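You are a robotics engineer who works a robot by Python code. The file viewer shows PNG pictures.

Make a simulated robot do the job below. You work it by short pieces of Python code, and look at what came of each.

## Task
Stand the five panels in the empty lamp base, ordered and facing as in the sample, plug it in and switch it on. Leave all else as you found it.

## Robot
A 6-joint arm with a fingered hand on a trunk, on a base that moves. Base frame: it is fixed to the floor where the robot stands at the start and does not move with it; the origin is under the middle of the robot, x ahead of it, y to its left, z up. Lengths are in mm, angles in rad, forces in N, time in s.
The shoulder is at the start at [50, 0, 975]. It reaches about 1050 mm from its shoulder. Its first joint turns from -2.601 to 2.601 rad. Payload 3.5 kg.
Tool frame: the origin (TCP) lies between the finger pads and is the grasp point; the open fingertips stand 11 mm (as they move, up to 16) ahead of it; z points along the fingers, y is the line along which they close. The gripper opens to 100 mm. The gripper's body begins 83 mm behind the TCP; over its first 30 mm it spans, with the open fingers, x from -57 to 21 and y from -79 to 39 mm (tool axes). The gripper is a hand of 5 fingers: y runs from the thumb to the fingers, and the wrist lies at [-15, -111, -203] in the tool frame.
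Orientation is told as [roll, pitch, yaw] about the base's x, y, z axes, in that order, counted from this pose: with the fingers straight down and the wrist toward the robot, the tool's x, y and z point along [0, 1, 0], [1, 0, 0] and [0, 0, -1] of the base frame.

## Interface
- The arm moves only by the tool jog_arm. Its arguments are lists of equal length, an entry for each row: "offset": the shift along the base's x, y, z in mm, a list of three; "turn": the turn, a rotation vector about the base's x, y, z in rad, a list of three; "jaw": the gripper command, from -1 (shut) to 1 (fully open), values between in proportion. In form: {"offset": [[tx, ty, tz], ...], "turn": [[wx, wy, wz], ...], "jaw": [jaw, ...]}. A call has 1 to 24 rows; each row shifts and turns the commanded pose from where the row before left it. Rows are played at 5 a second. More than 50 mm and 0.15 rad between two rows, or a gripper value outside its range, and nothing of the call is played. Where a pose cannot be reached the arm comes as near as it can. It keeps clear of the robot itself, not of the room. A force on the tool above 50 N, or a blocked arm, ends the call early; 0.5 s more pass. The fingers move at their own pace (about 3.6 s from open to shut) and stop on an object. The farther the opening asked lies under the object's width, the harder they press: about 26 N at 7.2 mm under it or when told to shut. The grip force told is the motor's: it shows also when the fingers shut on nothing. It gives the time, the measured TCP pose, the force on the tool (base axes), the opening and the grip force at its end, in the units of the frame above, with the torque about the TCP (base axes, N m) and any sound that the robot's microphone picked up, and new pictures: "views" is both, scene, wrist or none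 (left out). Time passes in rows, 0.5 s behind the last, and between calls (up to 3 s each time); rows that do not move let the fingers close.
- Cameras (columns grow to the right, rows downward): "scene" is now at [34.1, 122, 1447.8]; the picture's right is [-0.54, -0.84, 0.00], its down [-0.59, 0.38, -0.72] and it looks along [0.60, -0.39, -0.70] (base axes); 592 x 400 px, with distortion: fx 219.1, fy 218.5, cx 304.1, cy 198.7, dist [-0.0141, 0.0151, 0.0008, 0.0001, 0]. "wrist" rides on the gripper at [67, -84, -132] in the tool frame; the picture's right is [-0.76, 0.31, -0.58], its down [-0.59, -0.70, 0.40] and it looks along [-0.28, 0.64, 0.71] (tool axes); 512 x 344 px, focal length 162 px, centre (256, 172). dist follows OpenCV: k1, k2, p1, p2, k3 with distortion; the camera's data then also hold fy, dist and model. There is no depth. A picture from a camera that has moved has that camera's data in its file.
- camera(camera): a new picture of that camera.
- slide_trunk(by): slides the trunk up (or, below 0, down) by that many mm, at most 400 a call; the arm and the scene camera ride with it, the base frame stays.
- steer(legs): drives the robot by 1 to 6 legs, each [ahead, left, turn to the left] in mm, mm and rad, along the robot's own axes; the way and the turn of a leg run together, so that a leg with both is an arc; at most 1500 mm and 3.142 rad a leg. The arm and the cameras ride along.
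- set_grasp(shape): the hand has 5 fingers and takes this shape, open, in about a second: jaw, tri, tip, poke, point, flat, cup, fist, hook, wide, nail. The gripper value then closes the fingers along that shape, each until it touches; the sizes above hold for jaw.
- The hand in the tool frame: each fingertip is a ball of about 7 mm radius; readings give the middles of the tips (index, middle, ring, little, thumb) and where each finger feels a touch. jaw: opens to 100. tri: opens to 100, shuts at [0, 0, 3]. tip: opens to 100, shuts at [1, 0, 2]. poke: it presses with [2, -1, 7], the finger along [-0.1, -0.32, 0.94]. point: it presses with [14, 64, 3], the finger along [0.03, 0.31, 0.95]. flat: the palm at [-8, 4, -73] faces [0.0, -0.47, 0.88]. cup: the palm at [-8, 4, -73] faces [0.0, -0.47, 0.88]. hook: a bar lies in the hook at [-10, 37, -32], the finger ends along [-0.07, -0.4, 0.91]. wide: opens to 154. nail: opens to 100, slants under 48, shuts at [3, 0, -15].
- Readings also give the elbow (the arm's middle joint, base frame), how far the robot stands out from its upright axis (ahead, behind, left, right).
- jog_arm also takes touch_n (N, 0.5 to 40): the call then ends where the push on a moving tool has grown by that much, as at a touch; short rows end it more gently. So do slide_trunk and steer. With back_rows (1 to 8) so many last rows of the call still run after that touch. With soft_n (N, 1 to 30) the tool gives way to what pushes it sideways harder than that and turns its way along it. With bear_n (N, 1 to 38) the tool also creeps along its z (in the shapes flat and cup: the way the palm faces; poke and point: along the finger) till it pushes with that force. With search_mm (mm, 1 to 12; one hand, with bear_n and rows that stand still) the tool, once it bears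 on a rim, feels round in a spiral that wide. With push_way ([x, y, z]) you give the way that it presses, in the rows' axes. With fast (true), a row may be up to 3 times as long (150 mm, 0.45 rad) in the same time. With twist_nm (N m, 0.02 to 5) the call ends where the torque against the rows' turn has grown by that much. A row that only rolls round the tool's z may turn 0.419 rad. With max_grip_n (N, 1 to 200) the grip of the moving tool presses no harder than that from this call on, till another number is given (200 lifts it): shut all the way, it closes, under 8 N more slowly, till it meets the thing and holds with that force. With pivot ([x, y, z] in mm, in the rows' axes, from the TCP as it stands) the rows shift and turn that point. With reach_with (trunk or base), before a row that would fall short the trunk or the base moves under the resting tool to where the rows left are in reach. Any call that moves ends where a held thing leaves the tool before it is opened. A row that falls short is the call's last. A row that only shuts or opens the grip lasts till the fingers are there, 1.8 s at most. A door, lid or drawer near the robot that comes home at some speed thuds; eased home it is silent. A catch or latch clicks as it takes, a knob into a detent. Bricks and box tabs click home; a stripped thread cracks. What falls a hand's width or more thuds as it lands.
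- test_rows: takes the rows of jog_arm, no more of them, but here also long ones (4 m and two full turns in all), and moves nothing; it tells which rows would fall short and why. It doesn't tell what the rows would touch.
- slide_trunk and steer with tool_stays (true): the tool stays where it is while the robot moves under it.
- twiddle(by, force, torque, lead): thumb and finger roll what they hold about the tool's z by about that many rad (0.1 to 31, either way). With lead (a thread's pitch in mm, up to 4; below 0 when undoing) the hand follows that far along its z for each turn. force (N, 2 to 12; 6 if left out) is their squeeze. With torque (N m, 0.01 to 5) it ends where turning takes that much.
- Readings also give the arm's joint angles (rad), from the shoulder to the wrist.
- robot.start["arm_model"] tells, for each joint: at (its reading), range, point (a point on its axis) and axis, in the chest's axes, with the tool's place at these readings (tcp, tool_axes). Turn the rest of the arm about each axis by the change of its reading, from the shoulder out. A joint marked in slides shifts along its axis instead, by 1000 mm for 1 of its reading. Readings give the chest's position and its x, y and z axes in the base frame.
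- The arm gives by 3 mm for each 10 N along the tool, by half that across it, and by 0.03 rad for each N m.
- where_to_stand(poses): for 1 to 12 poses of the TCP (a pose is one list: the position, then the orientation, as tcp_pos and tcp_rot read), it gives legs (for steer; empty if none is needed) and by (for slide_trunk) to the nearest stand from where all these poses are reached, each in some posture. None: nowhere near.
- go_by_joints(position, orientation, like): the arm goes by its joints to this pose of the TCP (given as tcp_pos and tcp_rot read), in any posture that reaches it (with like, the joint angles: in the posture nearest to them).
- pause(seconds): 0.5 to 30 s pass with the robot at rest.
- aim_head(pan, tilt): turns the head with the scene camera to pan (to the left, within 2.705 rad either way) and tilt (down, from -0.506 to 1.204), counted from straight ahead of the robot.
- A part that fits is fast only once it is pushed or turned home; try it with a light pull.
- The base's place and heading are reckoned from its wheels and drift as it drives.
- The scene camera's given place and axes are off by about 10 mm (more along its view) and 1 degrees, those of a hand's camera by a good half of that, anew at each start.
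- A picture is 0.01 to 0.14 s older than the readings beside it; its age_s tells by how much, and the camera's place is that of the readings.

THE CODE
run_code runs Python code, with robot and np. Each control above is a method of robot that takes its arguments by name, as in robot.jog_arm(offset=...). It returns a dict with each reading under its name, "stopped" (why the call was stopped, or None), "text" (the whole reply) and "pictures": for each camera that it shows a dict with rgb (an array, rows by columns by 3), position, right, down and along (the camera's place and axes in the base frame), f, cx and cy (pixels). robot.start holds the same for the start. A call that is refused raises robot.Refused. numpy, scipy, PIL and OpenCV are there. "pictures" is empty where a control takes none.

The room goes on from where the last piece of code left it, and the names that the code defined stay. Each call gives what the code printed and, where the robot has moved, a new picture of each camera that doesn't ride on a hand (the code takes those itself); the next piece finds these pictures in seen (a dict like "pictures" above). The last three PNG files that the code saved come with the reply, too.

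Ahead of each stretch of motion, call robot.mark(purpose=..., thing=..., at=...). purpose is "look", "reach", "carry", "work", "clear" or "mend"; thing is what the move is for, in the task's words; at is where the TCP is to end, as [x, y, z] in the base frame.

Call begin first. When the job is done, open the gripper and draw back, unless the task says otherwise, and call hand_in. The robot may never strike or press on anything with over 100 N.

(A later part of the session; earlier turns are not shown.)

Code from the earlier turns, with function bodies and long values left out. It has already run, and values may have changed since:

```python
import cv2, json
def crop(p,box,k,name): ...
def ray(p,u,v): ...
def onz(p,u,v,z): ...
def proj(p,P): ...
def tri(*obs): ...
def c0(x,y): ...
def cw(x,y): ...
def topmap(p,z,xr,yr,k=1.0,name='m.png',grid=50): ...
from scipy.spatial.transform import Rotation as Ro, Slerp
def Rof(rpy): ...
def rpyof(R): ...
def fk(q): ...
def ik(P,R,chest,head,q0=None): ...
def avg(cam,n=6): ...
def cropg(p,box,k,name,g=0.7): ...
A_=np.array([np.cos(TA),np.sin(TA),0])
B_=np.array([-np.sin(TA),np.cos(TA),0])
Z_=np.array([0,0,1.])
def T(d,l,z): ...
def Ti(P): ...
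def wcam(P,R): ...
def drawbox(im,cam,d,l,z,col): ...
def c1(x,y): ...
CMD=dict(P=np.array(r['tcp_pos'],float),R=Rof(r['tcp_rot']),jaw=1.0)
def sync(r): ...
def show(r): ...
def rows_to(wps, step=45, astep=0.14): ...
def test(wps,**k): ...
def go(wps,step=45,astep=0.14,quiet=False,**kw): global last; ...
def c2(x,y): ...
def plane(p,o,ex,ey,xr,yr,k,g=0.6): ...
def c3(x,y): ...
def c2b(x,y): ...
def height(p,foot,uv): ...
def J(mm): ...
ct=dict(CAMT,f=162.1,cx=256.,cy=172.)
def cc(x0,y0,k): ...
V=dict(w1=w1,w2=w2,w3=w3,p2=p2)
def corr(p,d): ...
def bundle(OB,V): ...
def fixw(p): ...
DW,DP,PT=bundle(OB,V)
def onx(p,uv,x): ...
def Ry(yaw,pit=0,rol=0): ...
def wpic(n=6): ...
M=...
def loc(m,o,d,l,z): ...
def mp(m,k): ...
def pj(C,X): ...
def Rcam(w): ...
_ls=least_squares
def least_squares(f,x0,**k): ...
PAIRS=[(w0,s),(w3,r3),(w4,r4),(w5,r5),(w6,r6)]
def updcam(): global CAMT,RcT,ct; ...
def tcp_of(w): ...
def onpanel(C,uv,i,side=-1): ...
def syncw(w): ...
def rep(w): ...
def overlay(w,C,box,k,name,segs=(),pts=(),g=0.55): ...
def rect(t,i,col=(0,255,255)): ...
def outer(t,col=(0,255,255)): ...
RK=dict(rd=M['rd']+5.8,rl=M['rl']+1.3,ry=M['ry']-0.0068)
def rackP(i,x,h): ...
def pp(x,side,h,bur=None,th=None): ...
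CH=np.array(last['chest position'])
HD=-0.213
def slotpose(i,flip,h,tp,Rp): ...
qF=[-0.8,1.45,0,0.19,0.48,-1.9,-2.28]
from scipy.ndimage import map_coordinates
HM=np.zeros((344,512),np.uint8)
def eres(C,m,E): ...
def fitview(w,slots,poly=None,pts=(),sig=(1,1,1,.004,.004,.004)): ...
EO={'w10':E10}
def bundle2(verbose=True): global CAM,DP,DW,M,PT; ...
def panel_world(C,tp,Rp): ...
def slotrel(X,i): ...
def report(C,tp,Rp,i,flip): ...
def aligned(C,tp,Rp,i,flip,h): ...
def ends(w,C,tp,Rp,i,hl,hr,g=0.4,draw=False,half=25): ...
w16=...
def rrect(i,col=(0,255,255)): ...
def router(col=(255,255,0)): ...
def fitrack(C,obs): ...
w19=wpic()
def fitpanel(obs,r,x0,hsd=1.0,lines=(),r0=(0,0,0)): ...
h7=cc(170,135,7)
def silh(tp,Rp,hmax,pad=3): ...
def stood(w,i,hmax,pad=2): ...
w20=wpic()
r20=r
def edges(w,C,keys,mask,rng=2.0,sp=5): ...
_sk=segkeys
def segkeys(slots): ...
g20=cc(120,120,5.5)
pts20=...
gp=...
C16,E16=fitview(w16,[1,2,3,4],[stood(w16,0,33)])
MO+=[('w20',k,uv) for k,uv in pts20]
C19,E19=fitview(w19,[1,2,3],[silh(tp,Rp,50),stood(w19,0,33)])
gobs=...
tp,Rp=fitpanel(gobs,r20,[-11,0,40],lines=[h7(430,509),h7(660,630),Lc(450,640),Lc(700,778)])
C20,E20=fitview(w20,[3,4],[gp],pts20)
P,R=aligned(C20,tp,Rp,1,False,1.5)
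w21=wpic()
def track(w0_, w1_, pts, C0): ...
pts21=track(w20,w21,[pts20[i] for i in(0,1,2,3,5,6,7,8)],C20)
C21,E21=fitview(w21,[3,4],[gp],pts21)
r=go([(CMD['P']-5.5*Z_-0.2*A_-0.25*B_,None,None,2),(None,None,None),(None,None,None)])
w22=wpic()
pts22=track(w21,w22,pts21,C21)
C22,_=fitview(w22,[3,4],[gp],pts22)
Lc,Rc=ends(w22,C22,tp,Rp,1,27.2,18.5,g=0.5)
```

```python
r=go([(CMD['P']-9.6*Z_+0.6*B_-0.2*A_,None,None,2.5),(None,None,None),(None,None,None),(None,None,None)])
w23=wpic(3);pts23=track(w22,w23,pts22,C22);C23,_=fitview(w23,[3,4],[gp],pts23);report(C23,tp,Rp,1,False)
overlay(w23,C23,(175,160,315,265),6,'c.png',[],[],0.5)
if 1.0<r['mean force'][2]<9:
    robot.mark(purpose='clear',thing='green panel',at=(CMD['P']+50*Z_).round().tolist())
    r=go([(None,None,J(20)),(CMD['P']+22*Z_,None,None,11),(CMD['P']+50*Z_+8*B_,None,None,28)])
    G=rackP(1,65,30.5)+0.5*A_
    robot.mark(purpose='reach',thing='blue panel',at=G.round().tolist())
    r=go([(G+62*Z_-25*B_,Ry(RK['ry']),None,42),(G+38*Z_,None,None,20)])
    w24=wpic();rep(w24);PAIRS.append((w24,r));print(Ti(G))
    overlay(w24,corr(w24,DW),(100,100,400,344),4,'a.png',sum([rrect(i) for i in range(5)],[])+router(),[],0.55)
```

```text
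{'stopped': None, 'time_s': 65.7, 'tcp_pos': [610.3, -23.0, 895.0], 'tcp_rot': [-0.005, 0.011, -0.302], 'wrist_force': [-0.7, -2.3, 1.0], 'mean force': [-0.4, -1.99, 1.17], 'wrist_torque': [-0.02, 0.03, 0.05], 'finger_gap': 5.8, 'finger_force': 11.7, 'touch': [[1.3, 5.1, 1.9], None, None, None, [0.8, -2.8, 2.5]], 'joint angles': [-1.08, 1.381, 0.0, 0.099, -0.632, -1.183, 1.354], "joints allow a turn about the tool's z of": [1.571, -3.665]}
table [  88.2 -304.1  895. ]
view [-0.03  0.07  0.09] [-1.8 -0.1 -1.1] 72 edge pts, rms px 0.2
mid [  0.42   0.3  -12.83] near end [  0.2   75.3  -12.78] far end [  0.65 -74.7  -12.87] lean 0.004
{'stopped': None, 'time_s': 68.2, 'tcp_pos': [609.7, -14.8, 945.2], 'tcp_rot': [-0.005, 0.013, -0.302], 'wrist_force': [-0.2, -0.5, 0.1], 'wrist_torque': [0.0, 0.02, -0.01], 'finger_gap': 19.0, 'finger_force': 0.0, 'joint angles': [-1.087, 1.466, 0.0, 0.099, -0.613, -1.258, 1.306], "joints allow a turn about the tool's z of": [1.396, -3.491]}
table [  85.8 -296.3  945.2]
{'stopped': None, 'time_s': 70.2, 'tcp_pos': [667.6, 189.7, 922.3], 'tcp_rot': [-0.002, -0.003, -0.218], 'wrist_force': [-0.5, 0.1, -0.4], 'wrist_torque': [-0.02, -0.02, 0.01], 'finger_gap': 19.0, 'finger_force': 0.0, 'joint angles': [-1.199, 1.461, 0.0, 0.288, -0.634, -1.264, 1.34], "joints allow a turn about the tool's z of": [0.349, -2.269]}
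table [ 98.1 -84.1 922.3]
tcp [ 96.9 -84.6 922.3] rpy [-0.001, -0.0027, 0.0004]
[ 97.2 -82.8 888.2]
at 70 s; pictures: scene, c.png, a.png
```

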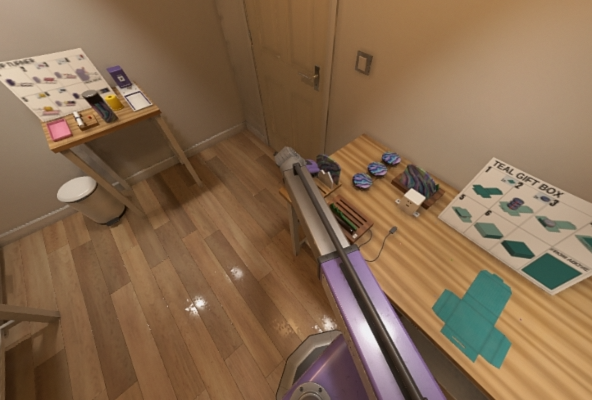

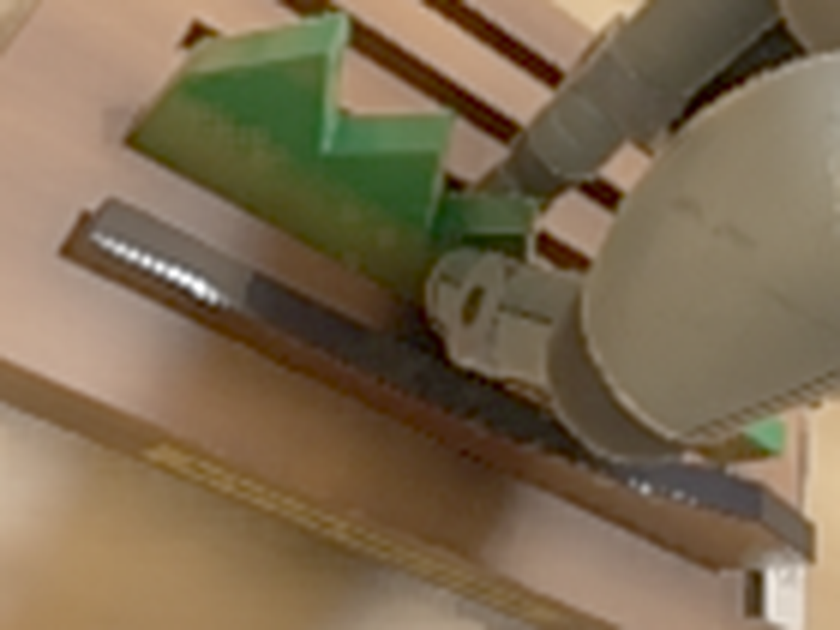

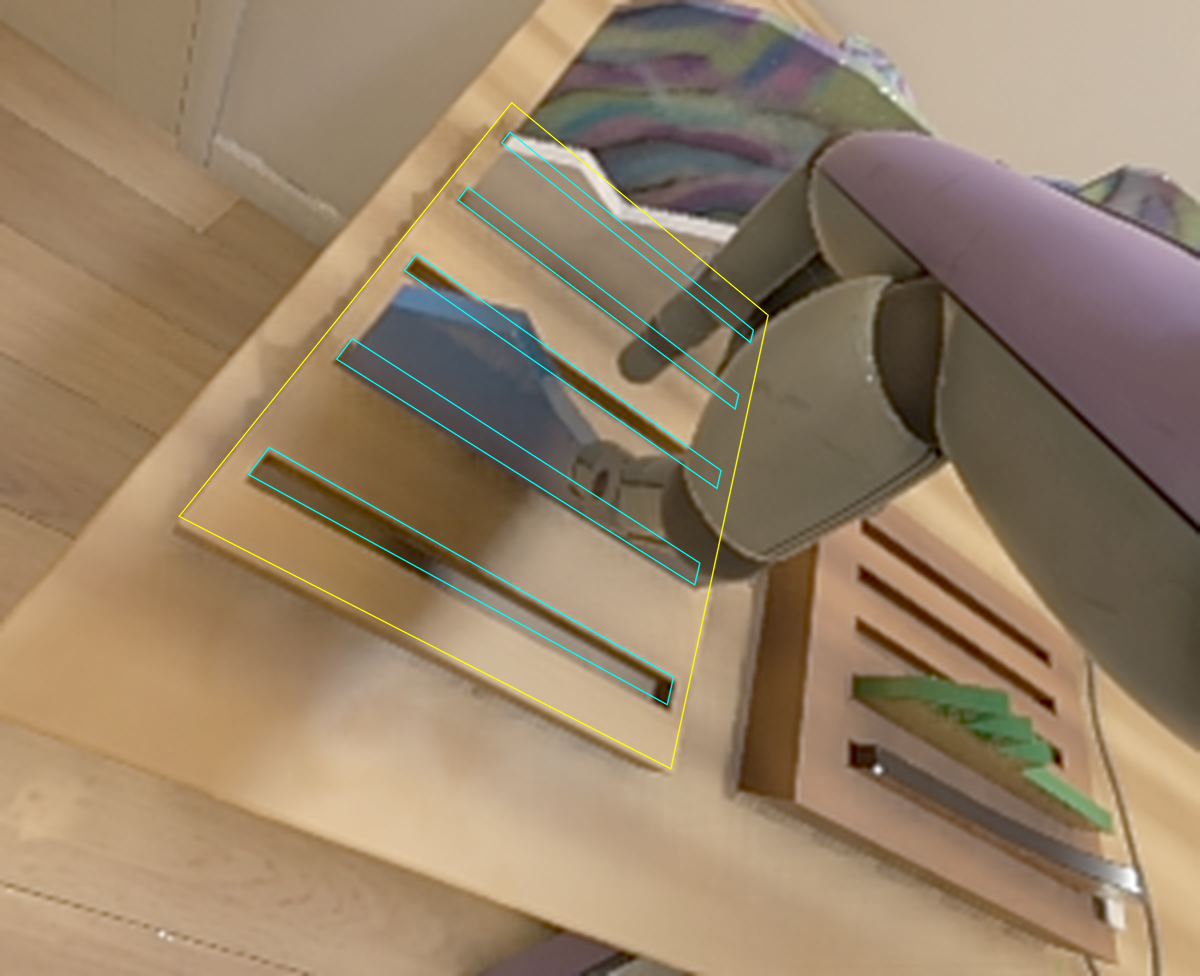

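```python
RK['rd']-=0.9
G=rackP(1,64,30.5)+0.2*A_
d=G-tcp_of(w24)[0];G=CMD['P']+d
r=go([(G+12*Z_,None,None,12),(G,None,None,8)])
r=go([(None,None,-1)],max_grip_n=13);print(r['fingertips'])
w25=wpic();rep(w25);PAIRS.append((w25,r));r25=r
overlay(w25,corr(w25,DW),(150,120,350,320),4,'b.png',sum([rrect(i) for i in range(2)],[]),[],0.55)
tc=r.get('touch') or [None]*5
wps=[(G+16*Z_,None,None,5.5),(G+70*Z_,None,None,27),(T(88,-170,985),Ry(1.0),None),(T(118,-310,985),Ry(2.85),None)]
if tc[0] and tc[4] and r['finger_gap']>3:
    robot.mark(purpose='carry',thing='blue panel',at=T(110,-327,900).round().tolist())
    r=go(wps[:2],quiet=True);r=go(wps[2:],astep=0.145);print(r['fingertips'])
    w26=wpic();rep(w26);PAIRS.append((w26,r));r26=r
    P,R=tcp_of(w26)
    overlay(w26,corr(w26,DW),(170,135,330,275),7,'a.png',[],[P+R@t for t in r['touch'] if t],0.5)
```

```text
{'stopped': None, 'time_s': 71.2, 'tcp_pos': [667.0, 195.2, 890.9], 'tcp_rot': [-0.002, -0.003, -0.218], 'wrist_force': [-0.3, -0.2, 0.2], 'wrist_torque': [0.0, 0.0, -0.03], 'finger_gap': 19.0, 'finger_force': 0.1, 'joint angles': [-1.203, 1.419, 0.0, 0.295, -0.642, -1.23, 1.37], "joints allow a turn about the tool's z of": [0.349, -2.269]}
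table [ 96.3 -78.8 890.9]
{'stopped': None, 'time_s': 74.3, 'tcp_pos': [667.3, 194.8, 890.9], 'tcp_rot': [-0.001, -0.002, -0.218], 'wrist_force': [-2.1, 1.4, -0.3], 'mean force': [-0.56, 0.03, 0.14], 'wrist_torque': [0.02, 0.06, 0.0], 'finger_gap': 13.3, 'finger_force': 12.9, 'touch': [[0.8, 8.3, 2.8], None, None, None, [1.4, 1.6, 3.4]], 'joint angles': [-1.201, 1.419, 0.0, 0.295, -0.641, -1.23, 1.368], "joints allow a turn about the tool's z of": [0.349, -2.269]}
table [ 96.7 -79.2 890.9]
[[0.7, 13.3, 2.7], [-7.9, -12.4, -38.8], [-22.7, -20.1, -54.6], [-32.0, -16.2, -62.3], [1.4, -4.2, 2.2]]
tcp [ 96.3 -80.4 888.8] rpy [-0.0013, -0.0016, -0.0004]
{'stopped': None, 'time_s': 80.8, 'tcp_pos': [638.0, -35.9, 981.8], 'tcp_rot': [0.006, -0.006, 2.629], 'wrist_force': [-0.4, 0.5, -0.7], 'wrist_torque': [-0.02, 0.02, -0.03], 'finger_gap': 11.2, 'finger_force': 12.8, 'touch': [[-0.4, 10.5, 2.7], None, None, None, [0.8, 1.9, 2.4]], 'joint angles': [-0.747, 1.536, 0.0, 0.229, 0.576, -1.852, -2.023], "joints allow a turn about the tool's z of": [4.189, -0.349]}
table [ 118.  -310.7  981.8]
[[0.7, 14.2, 3.2], [-9.5, -14.2, -47.9], [-22.3, -18.9, -54.6], [-32.0, -16.2, -62.3], [0.8, -2.6, 1.8]]
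tcp [ 116.2 -312.4  981.8] rpy [0.0044, -0.0054, 2.8492]
at 81 s; pictures: scene, b.png, a.png
```

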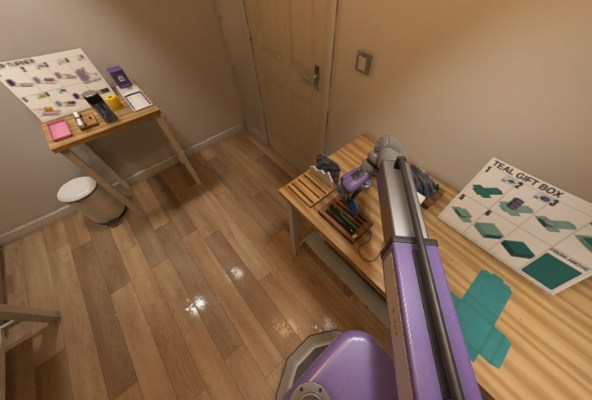

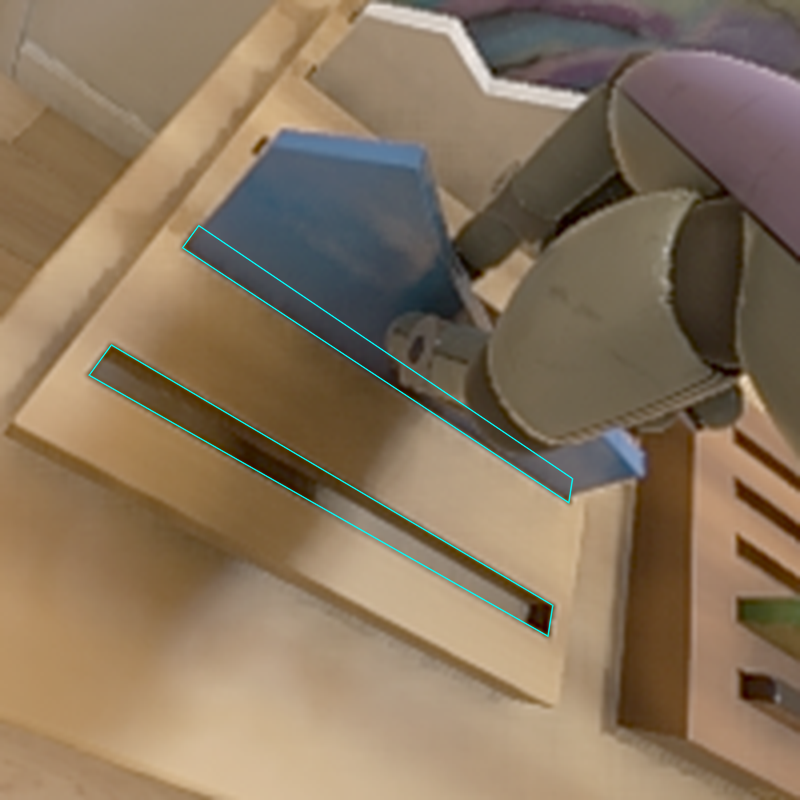

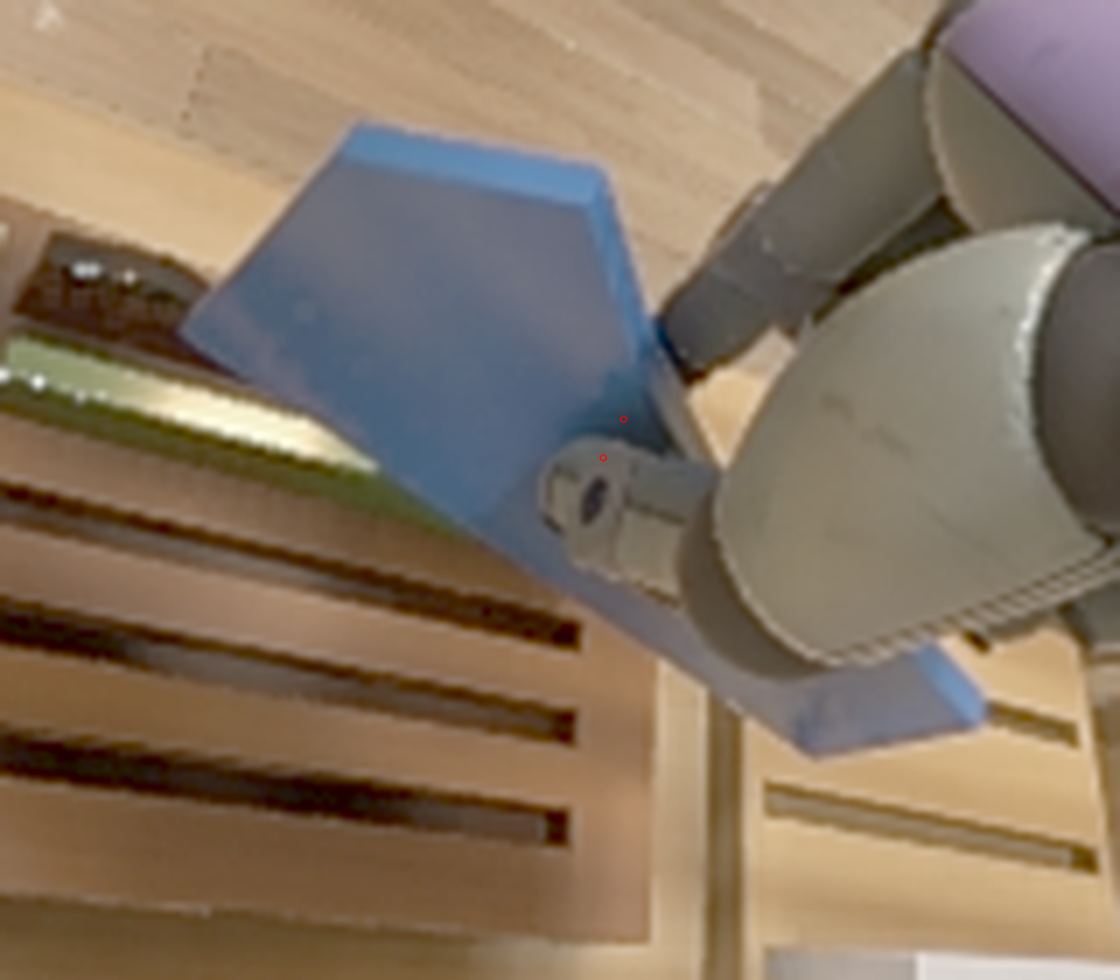

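```python
BUR=12.2
bobs=[(0,-1,None,h7(177,333)),(0,-1,48.1,h7(336,160)),(0,1,48.1,h7(358,120)),(26.8,-1,69.3,h7(588,212)),(26.8,1,69.3,h7(608,165)),(150,-1,None,h7(808,760)),(150,-1,26,h7(982,728))]
tp,Rp=fitpanel(bobs,r26,[-11,0,42],lines=[h7(378,467),h7(655,653)],hsd=1.3)
C26,E26=fitview(w26,[2,3,4],[silh(tp,Rp,50),stood(w26,1,30),stood(w26,0,33)]);report(C26,tp,Rp,2,True)
P,R=aligned(C26,tp,Rp,2,True,4);print(Ti(P),rpyof(R),ik(P,R,CH,HD,qF),ik(P+50*Z_,R,CH,HD,qF))
```

```text
panel [-12.578   4.218  43.966   0.035   0.007   0.007  12.816   7.951  -0.944
  -0.403   3.47    0.      0.364   0.   ] 
sd [0.286 0.398 0.705 0.009 0.005 0.004 0.618 0.222] 
res [ 0.7  0.2 -1.  -1.   1.   0.7  0.5 -1.7 -0.4  1.6  0.8 -0.9 -0.9  0.1
 -0.3 -0.4  1.3  0.2  0.9  1.8 -0.7 -0.3  2.7  0.   0.3  0. ]
view [0.35 0.49 0.14] [-0.8  1.5 -1. ] 127 edge pts, rms px 0.19
mid [ 6.17 18.24 67.96] near end [-17.04 -53.07  68.66] far end [29.38 89.56 67.25] lean -0.025
[ 117.5 -327.9  920.8] [-0.01  -0.029  2.947] [-0.757  1.443  0.     0.25   0.474 -1.934 -2.347] [-0.758  1.512 -0.     0.245  0.487 -1.994 -2.312]
at 81 s; pictures: none, as the robot has not moved
```

```python
r=go([(P+48*Z_+3*A_,Ro.from_euler('z',-0.03).as_matrix()@R,None,12),(P+12*Z_,R,None,18),(P,None,None,12)]);print(r['fingertips'])
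w27=wpic();rep(w27);PAIRS.append((w27,r));r27=r
C27,E27=fitview(w27,[3,4],[silh(tp,Rp,70),stood(w27,1,54),stood(w27,0,33)]);report(C27,tp,Rp,2,True)
Lc,Rc=ends(w27,C27,tp,Rp,2,47.8,30,g=0.5)
overlay(w27,C27,(110,120,340,344),5,'c.png',rect('S',3)+rect('S',4)+outer('B'),[],0.55)
```

```text
{'stopped': None, 'time_s': 82.7, 'tcp_pos': [633.9, -53.2, 917.6], 'tcp_rot': [-0.004, -0.036, 2.948], 'wrist_force': [0.4, -0.1, -2.0], 'wrist_torque': [0.0, -0.01, 0.01], 'finger_gap': 11.2, 'finger_force': 13.3, 'touch': [[1.1, 10.0, 3.7], None, None, None, [1.3, 1.6, 2.9]], 'joint angles': [-0.759, 1.443, 0.0, 0.25, 0.475, -1.937, -2.346], "joints allow a turn about the tool's z of": [4.712, -0.175]}
table [ 117.7 -328.5  917.6]
[[0.7, 14.2, 3.2], [-9.5, -14.2, -47.9], [-22.3, -18.9, -54.6], [-32.0, -16.2, -62.3], [0.8, -2.6, 1.8]]
tcp [ 116.9 -328.4  917.9] rpy [-0.005, -0.032, 3.1667]
view [-0.34 -0.38  0.38] [2.  0.  0.8] 123 edge pts, rms px 0.14
mid [0.18 0.39 4.07] near end [  0.47 -74.61   4.32] far end [-0.1  75.39  3.83] lean -0.001
at 83 s; pictures: scene, a.png, b.png, c.png
```

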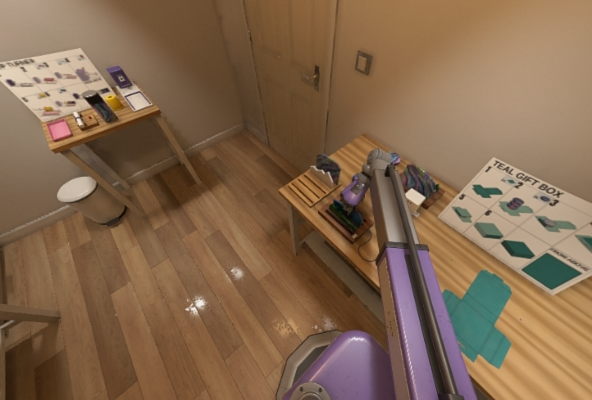

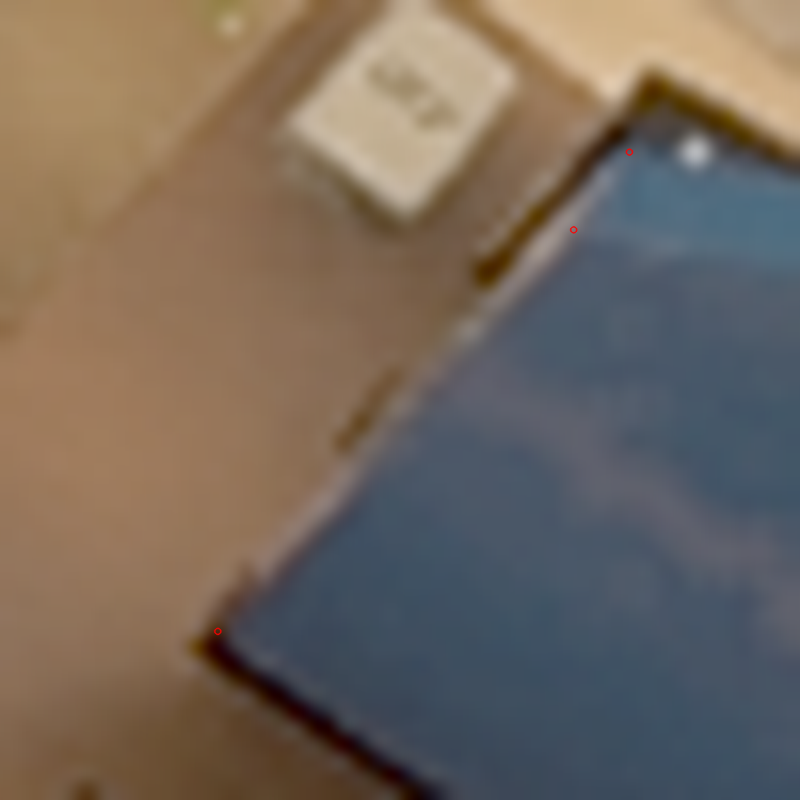

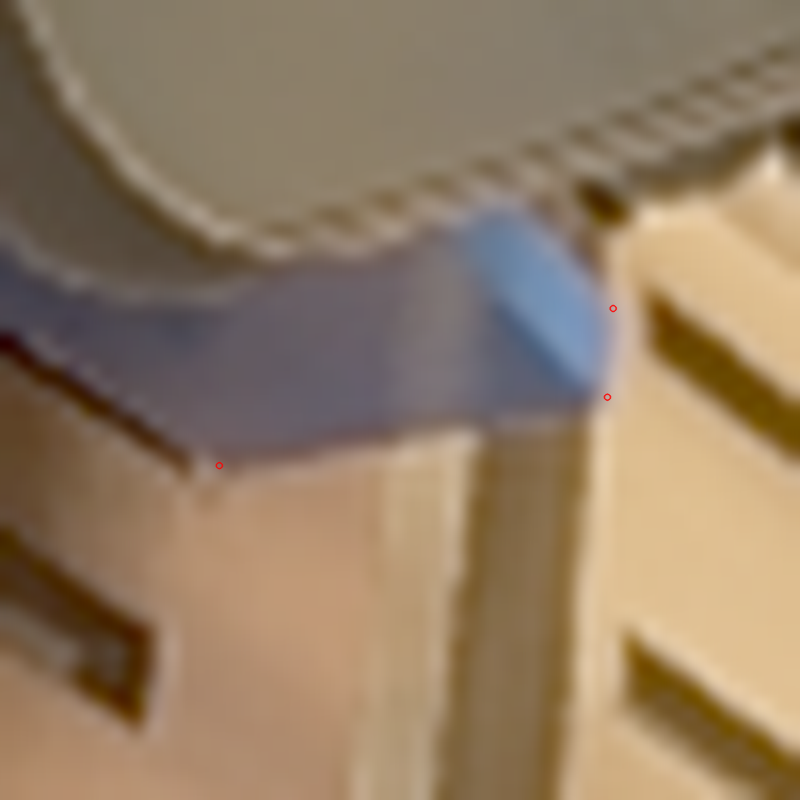

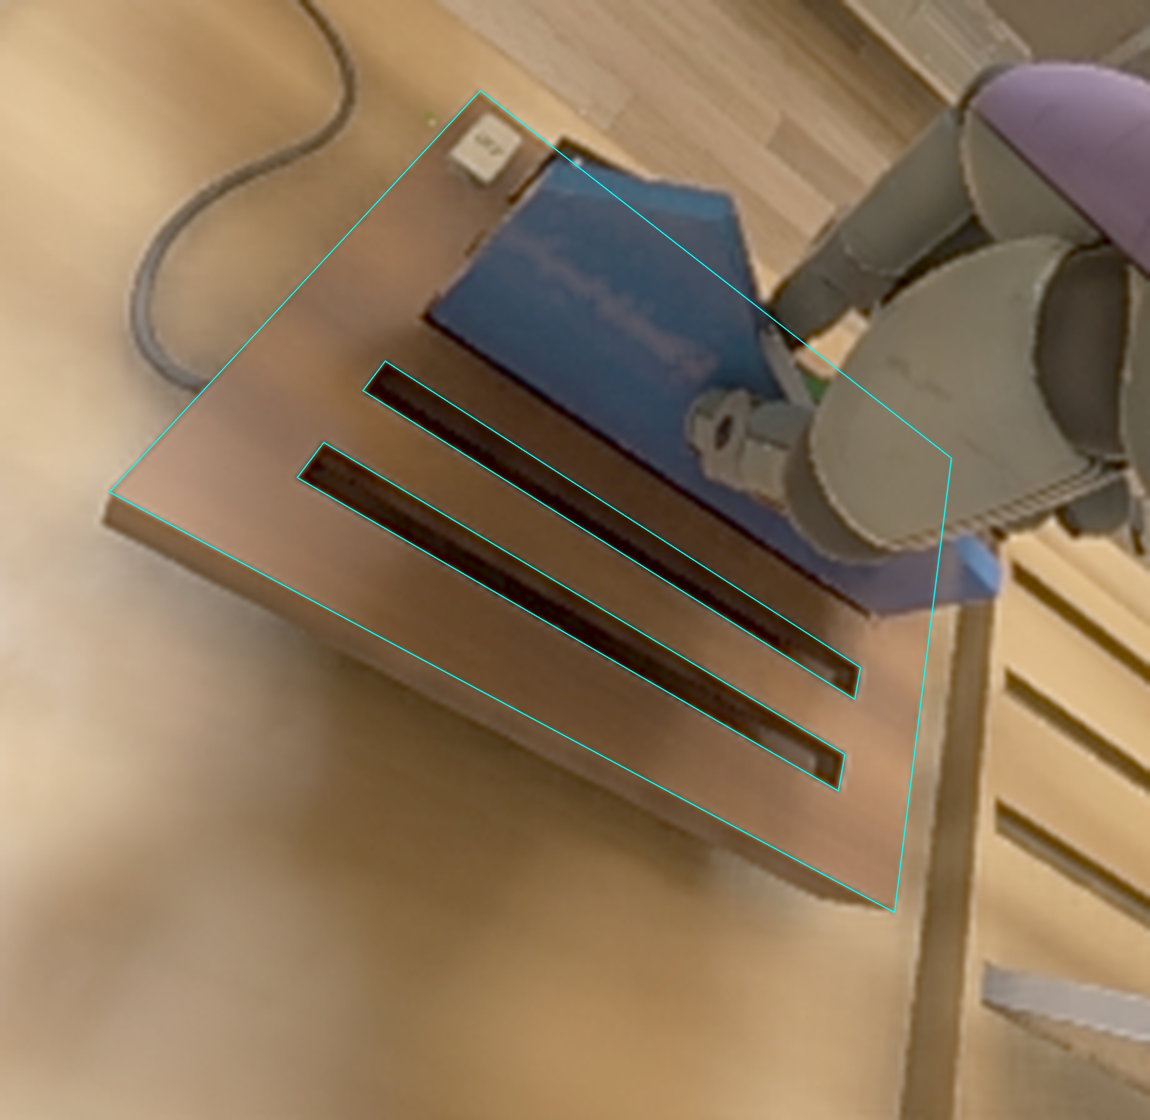

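```python
P=CMD['P']-0.4*A_-0.2*B_
r=go([(P-2.5*Z_,None,None,3),(P-7.5*Z_,None,None,2),(None,None,None),(None,None,None)]);print(r['fingertips'])
w28=wpic();rep(w28);r28=r
C28,_=fitview(w28,[3,4],[silh(tp,Rp,70),stood(w28,1,54),stood(w28,0,33)]);report(C28,tp,Rp,2,True)
Lc,Rc=ends(w28,C28,tp,Rp,2,47.8,30,g=0.5)
```

```text
{'stopped': None, 'time_s': 84.0, 'tcp_pos': [631.4, -53.2, 910.2], 'tcp_rot': [-0.004, -0.036, 2.948], 'wrist_force': [0.8, 0.9, -0.1], 'mean force': [0.04, 0.58, -0.18], 'wrist_torque': [0.0, -0.01, 0.01], 'finger_gap': 11.2, 'finger_force': 12.8, 'touch': [[0.7, 9.0, 2.9], None, None, None, [0.9, 1.9, 2.4]], 'joint angles': [-0.759, 1.433, 0.0, 0.25, 0.473, -1.929, -2.349], "joints allow a turn about the tool's z of": [4.712, -0.175]}
table [ 115.3 -329.1  910.2]
[[0.7, 14.2, 3.2], [-9.5, -14.2, -47.9], [-22.3, -18.9, -54.6], [-32.0, -16.2, -62.3], [0.8, -2.6, 1.8]]
tcp [ 115.5 -329.7  910.3] rpy [-0.0056, -0.0336, 3.1651]
view [0.16 0.65 0.88] [ 1.6  0.2 -0.8] 123 edge pts, rms px 0.15
mid [-1.01  0.44 -3.96] near end [ -0.79 -74.56  -3.87] far end [-1.24 75.44 -4.06] lean -0.0
at 84 s; pictures: scene, a.png, b.png
```

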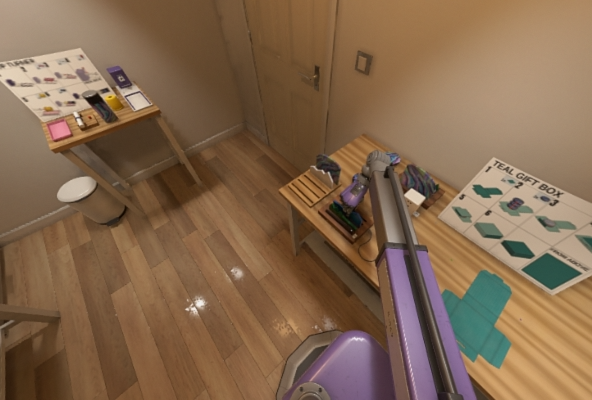

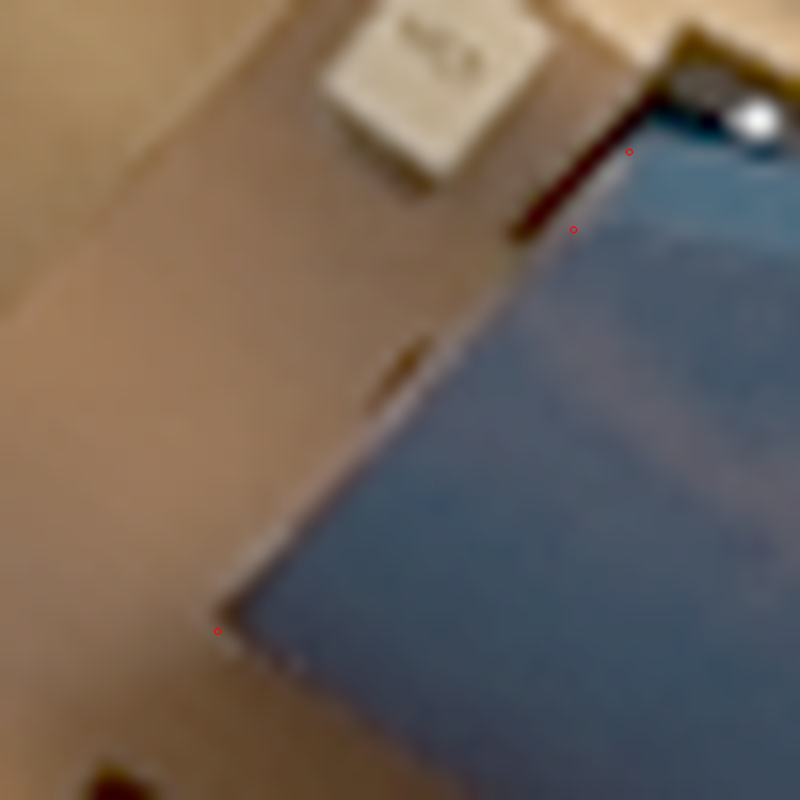

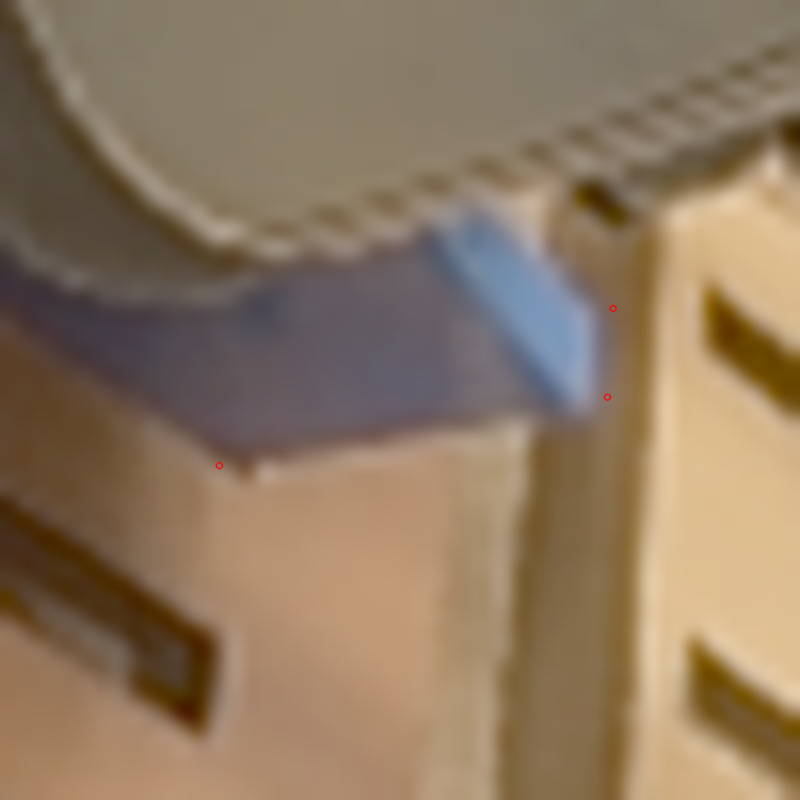

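```python
Pw,Rw,_,_=panel_world(C28,tp,Rp)
overlay(w28,C28,(170,135,330,275),7,'a.png',[],[],0.5)
overlay(w28,C28,(182,165,222,205),20,'b.png',rect('S',2)+rect('S',3),[],0.5)
Pw,Rw,_,_=panel_world(C27,tp,Rp)
overlay(w27,C27,(170,135,330,275),7,'c.png',[],[],0.5)
```

```text
at 84 s; pictures: a.png, b.png, c.png
```

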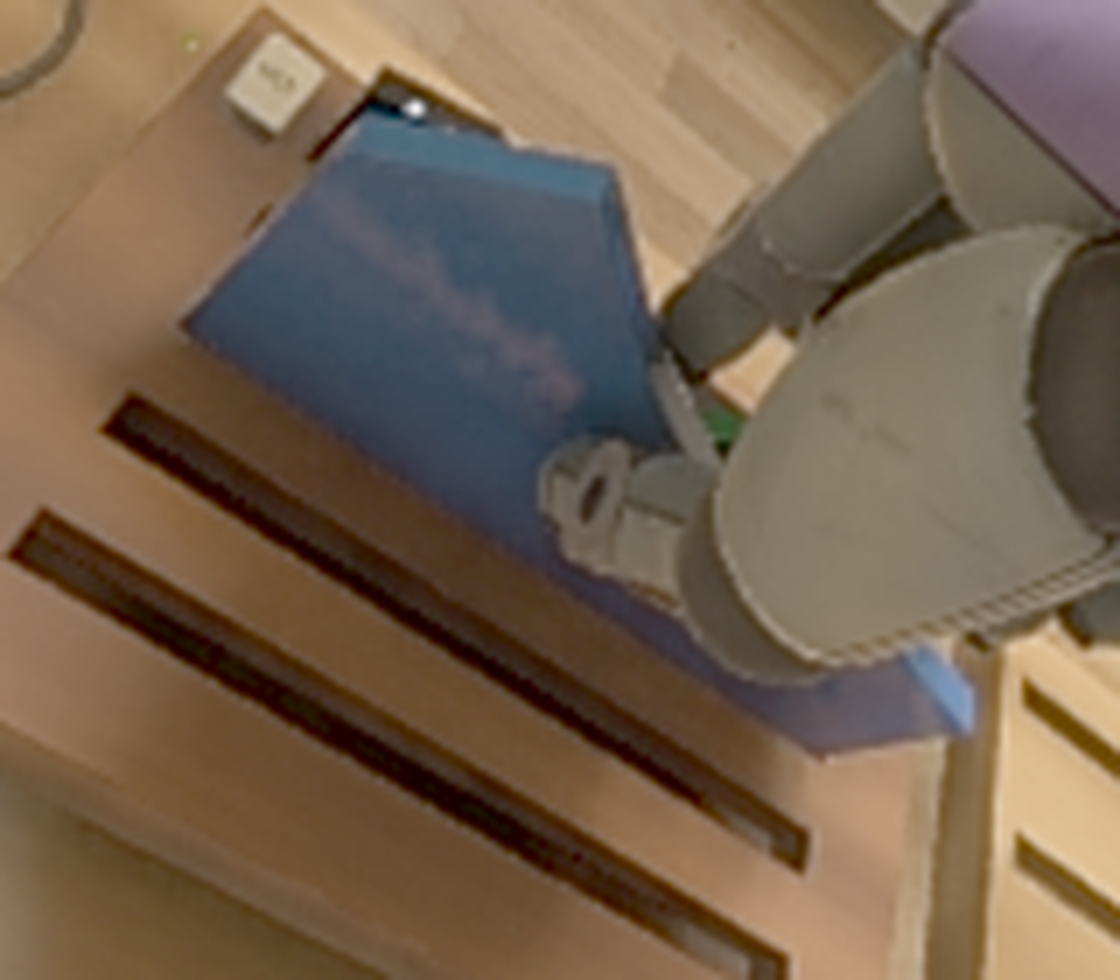

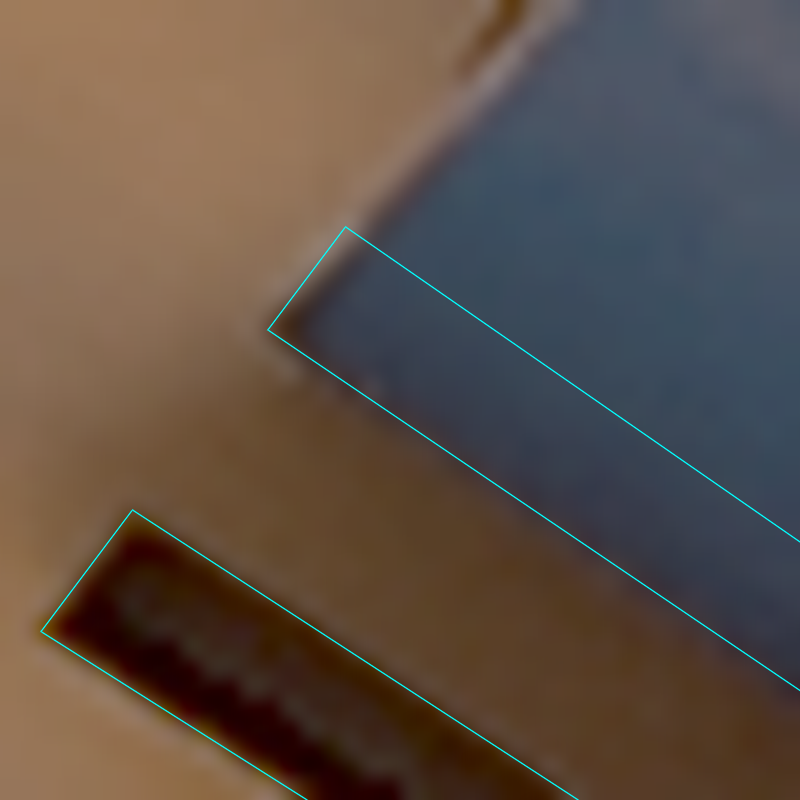

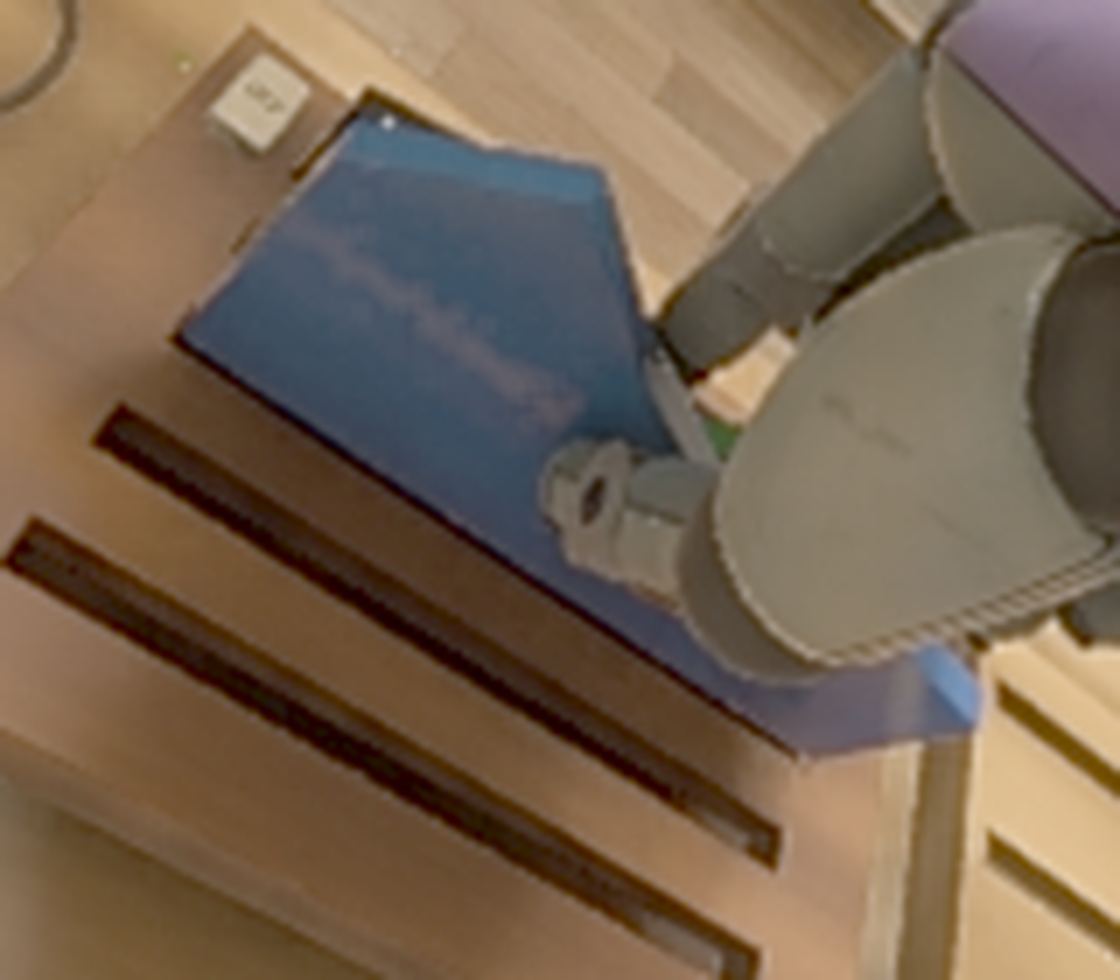

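```python
def refit(tp,Rp,obs,piv):
    # obs: (x,side,h,uv_before,uv_after); rotation about the pinch point
    cT=corr(ct,DW)
    def pose(v):
        D=Ro.from_rotvec(v[:3]).as_matrix();return piv+D@(tp-piv)+v[3:],D@Rp
    def f(v):
        t,R=pose(v);return np.r_[np.ravel([(pj(cT,t+R@pp(x,s_,h))-pj(cT,tp+Rp@pp(x,s_,h))-(np.array(b)-a))/0.3 for x,s_,h,a,b in obs]),v[3:]/0.3]
    o=_ls(f,np.zeros(6));print('pivot',o.x,o.fun.round(1));return pose(o.x)
tp2,Rp2=refit(tp,Rp,[(0,-1,48,h7(335,160),h7(338,152)),(0,1,48,h7(358,121),h7(364,112)),(27,-1,69,h7(589,210),h7(597,210)),(27,1,69,h7(608,164),h7(614,164)),(150,-1,30,h7(979,730),h7(972,738)),(150,1,30,h7(985,690),h7(977,695))],np.array([1,6,3.]))
report(C28,tp2,Rp2,2,True);
```

```text
pivot [-0.011  0.017  0.014  0.289  0.005 -0.164] [ 1.4  0.4  0.3  1.  -1.2 -0.4  0.1 -0.3 -0.6 -0.7  0.3  0.7  1.   0.
 -0.5]
mid [-1.29 -0.57 -4.04] near end [ -2.02 -75.55  -2.63] far end [-0.55 74.42 -5.44] lean 0.011
at 84 s; pictures: none, as the robot has not moved
```

```python
P=CMD['P']+0.8*A_+0.5*B_
r=go([(P-0.5*Z_,None,None,3),(P-3.5*Z_,None,None,1.5),(None,None,None),(None,None,None)]);print(r['fingertips'])
w29=wpic();rep(w29);r29=r
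C29,_=fitview(w29,[3,4],[silh(tp,Rp,70),stood(w29,1,54),stood(w29,0,33)]);report(C29,tp2,Rp2,2,True)
Lc,Rc=ends(w29,C29,tp2,Rp2,2,47.8,29.5,g=0.5)
overlay(w29,C29,(170,135,330,275),7,'c.png',[],[],0.5)
```

```text
{'stopped': None, 'time_s': 85.1, 'tcp_pos': [634.2, -53.0, 906.0], 'tcp_rot': [-0.004, -0.034, 2.948], 'wrist_force': [0.3, 3.5, 1.6], 'mean force': [0.27, 3.52, 1.43], 'wrist_torque': [-0.03, 0.02, 0.0], 'finger_gap': 11.2, 'finger_force': 13.0, 'touch': [[1.5, 9.7, 2.7], None, None, None, [0.7, 2.3, 1.5]], 'joint angles': [-0.759, 1.429, 0.0, 0.251, 0.473, -1.925, -2.351], "joints allow a turn about the tool's z of": [4.887, -0.175]}
table [ 118.  -328.3  906. ]
[[1.3, 14.9, 3.5], [-9.5, -14.2, -47.9], [-22.3, -18.9, -54.6], [-32.0, -16.2, -62.3], [0.8, -2.6, 1.8]]
tcp [ 117.8 -328.6  907.1] rpy [-0.0037, -0.0349, 3.166]
view [ 0.44 -0.17  0.82] [ 2.   2.1 -0.6] 121 edge pts, rms px 0.14
mid [ 0.17  0.32 -6.46] near end [ -0.54 -74.67  -4.99] far end [ 0.89 75.3  -7.93] lean 0.014
at 85 s; pictures: scene, a.png, b.png, c.png
```

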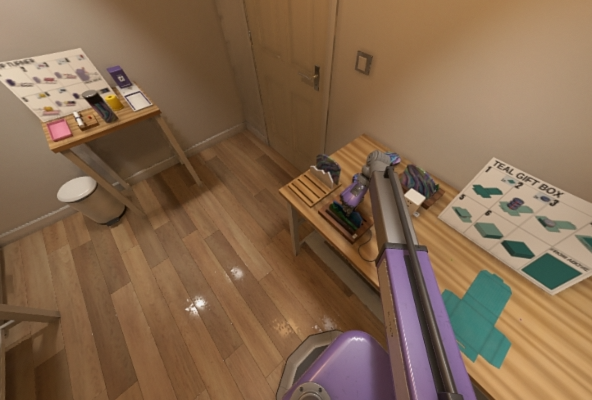

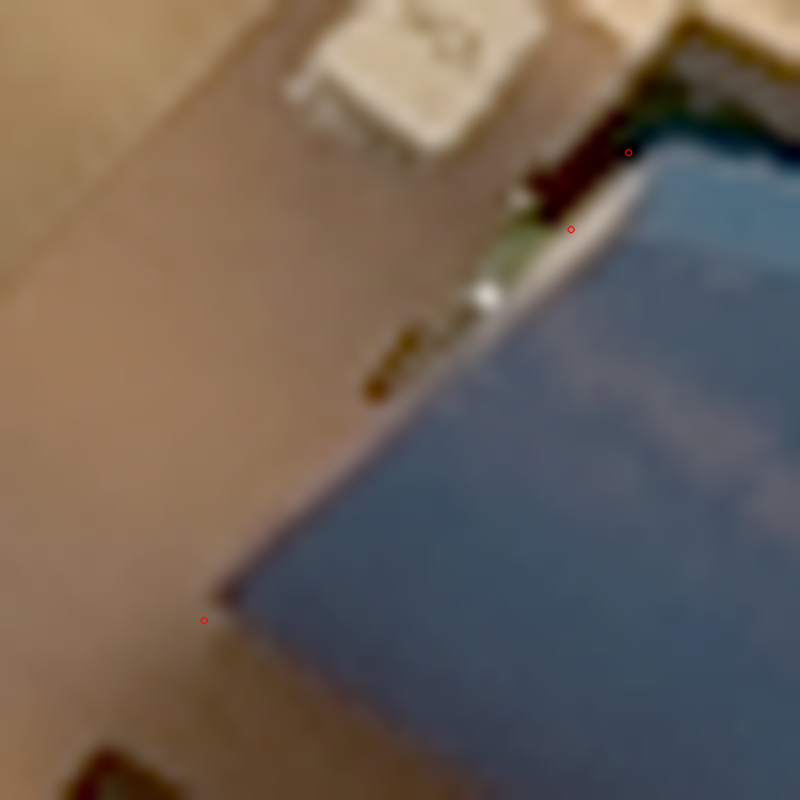

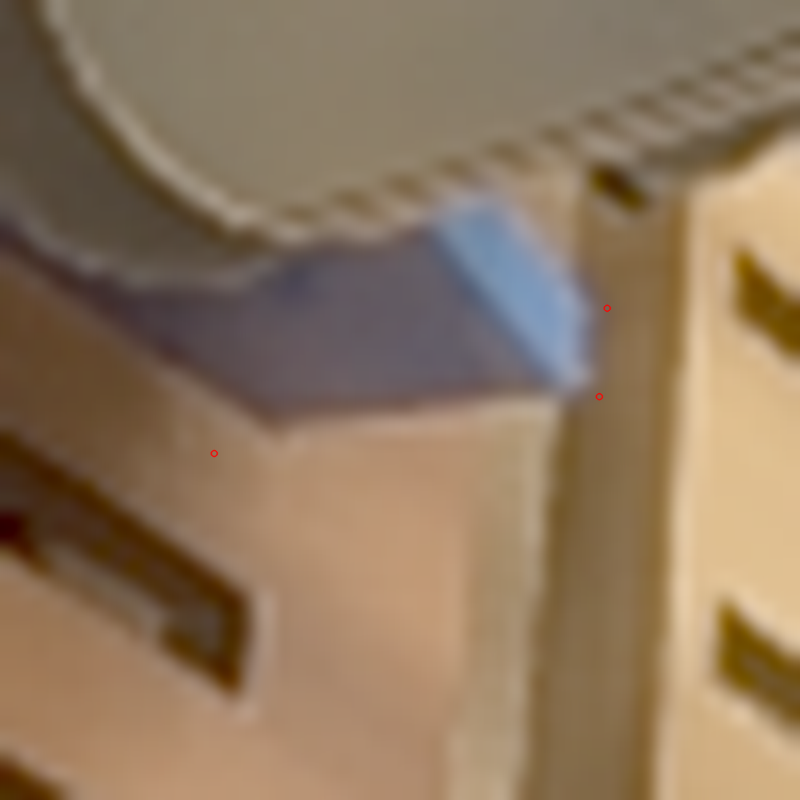

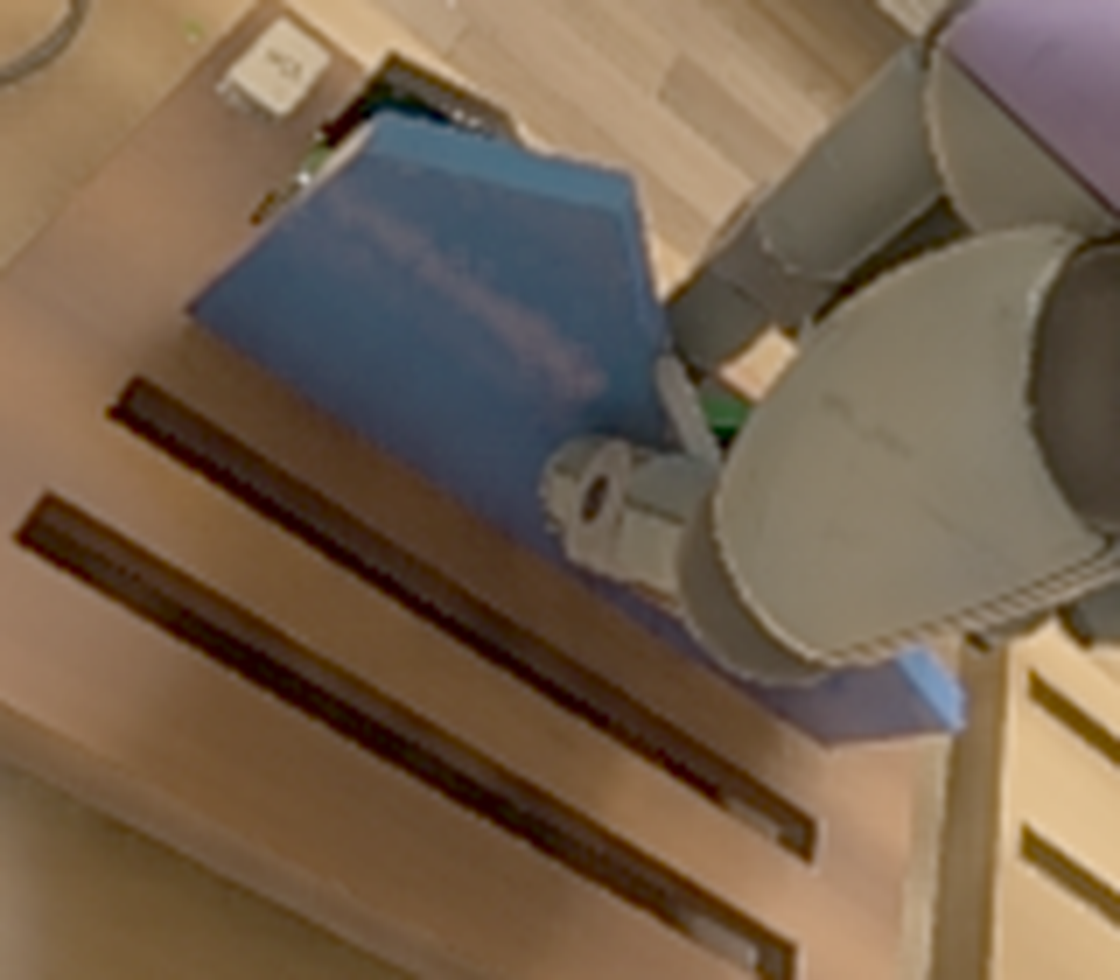

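```python
BO=[(0,-1,48,h7(335,160)),(0,1,48,h7(358,121)),(27,-1,69,h7(589,210)),(27,1,69,h7(608,164)),(150,-1,30,h7(979,730)),(150,1,30,h7(985,690))]
def ob2(BO,new): return [b+(h7(*n),) for b,n in zip(BO,new)]
tp3,Rp3=refit(tp,Rp,ob2(BO,[(359,153),(381,110),(619,216),(635,173),(963,731),(967,692)]),np.array([1,6,3.]))
report(C29,tp3,Rp3,2,True)
P,R=aligned(C29,tp3,Rp3,2,True,-6.5);print(Ti(P)-Ti(CMD['P']),Ro.from_matrix(R@CMD['R'].T).as_rotvec())
```

```text
pivot [-0.012  0.058 -0.001 -0.416  0.283 -0.58 ] [-0.2  0.1  0.1  1.7 -1.   0.2  0.2 -1.7 -1.5  0.4 -0.2  0.1 -1.4  0.9
 -1.9]
mid [-0.33 -0.65 -6.52] near end [  0.16 -75.51  -2.05] far end [ -0.82  74.22 -10.99] lean 0.013
[-0.4 -2.  -0.6] [ 0.056 -0.026 -0.006]
at 85 s; pictures: none, as the robot has not moved
```

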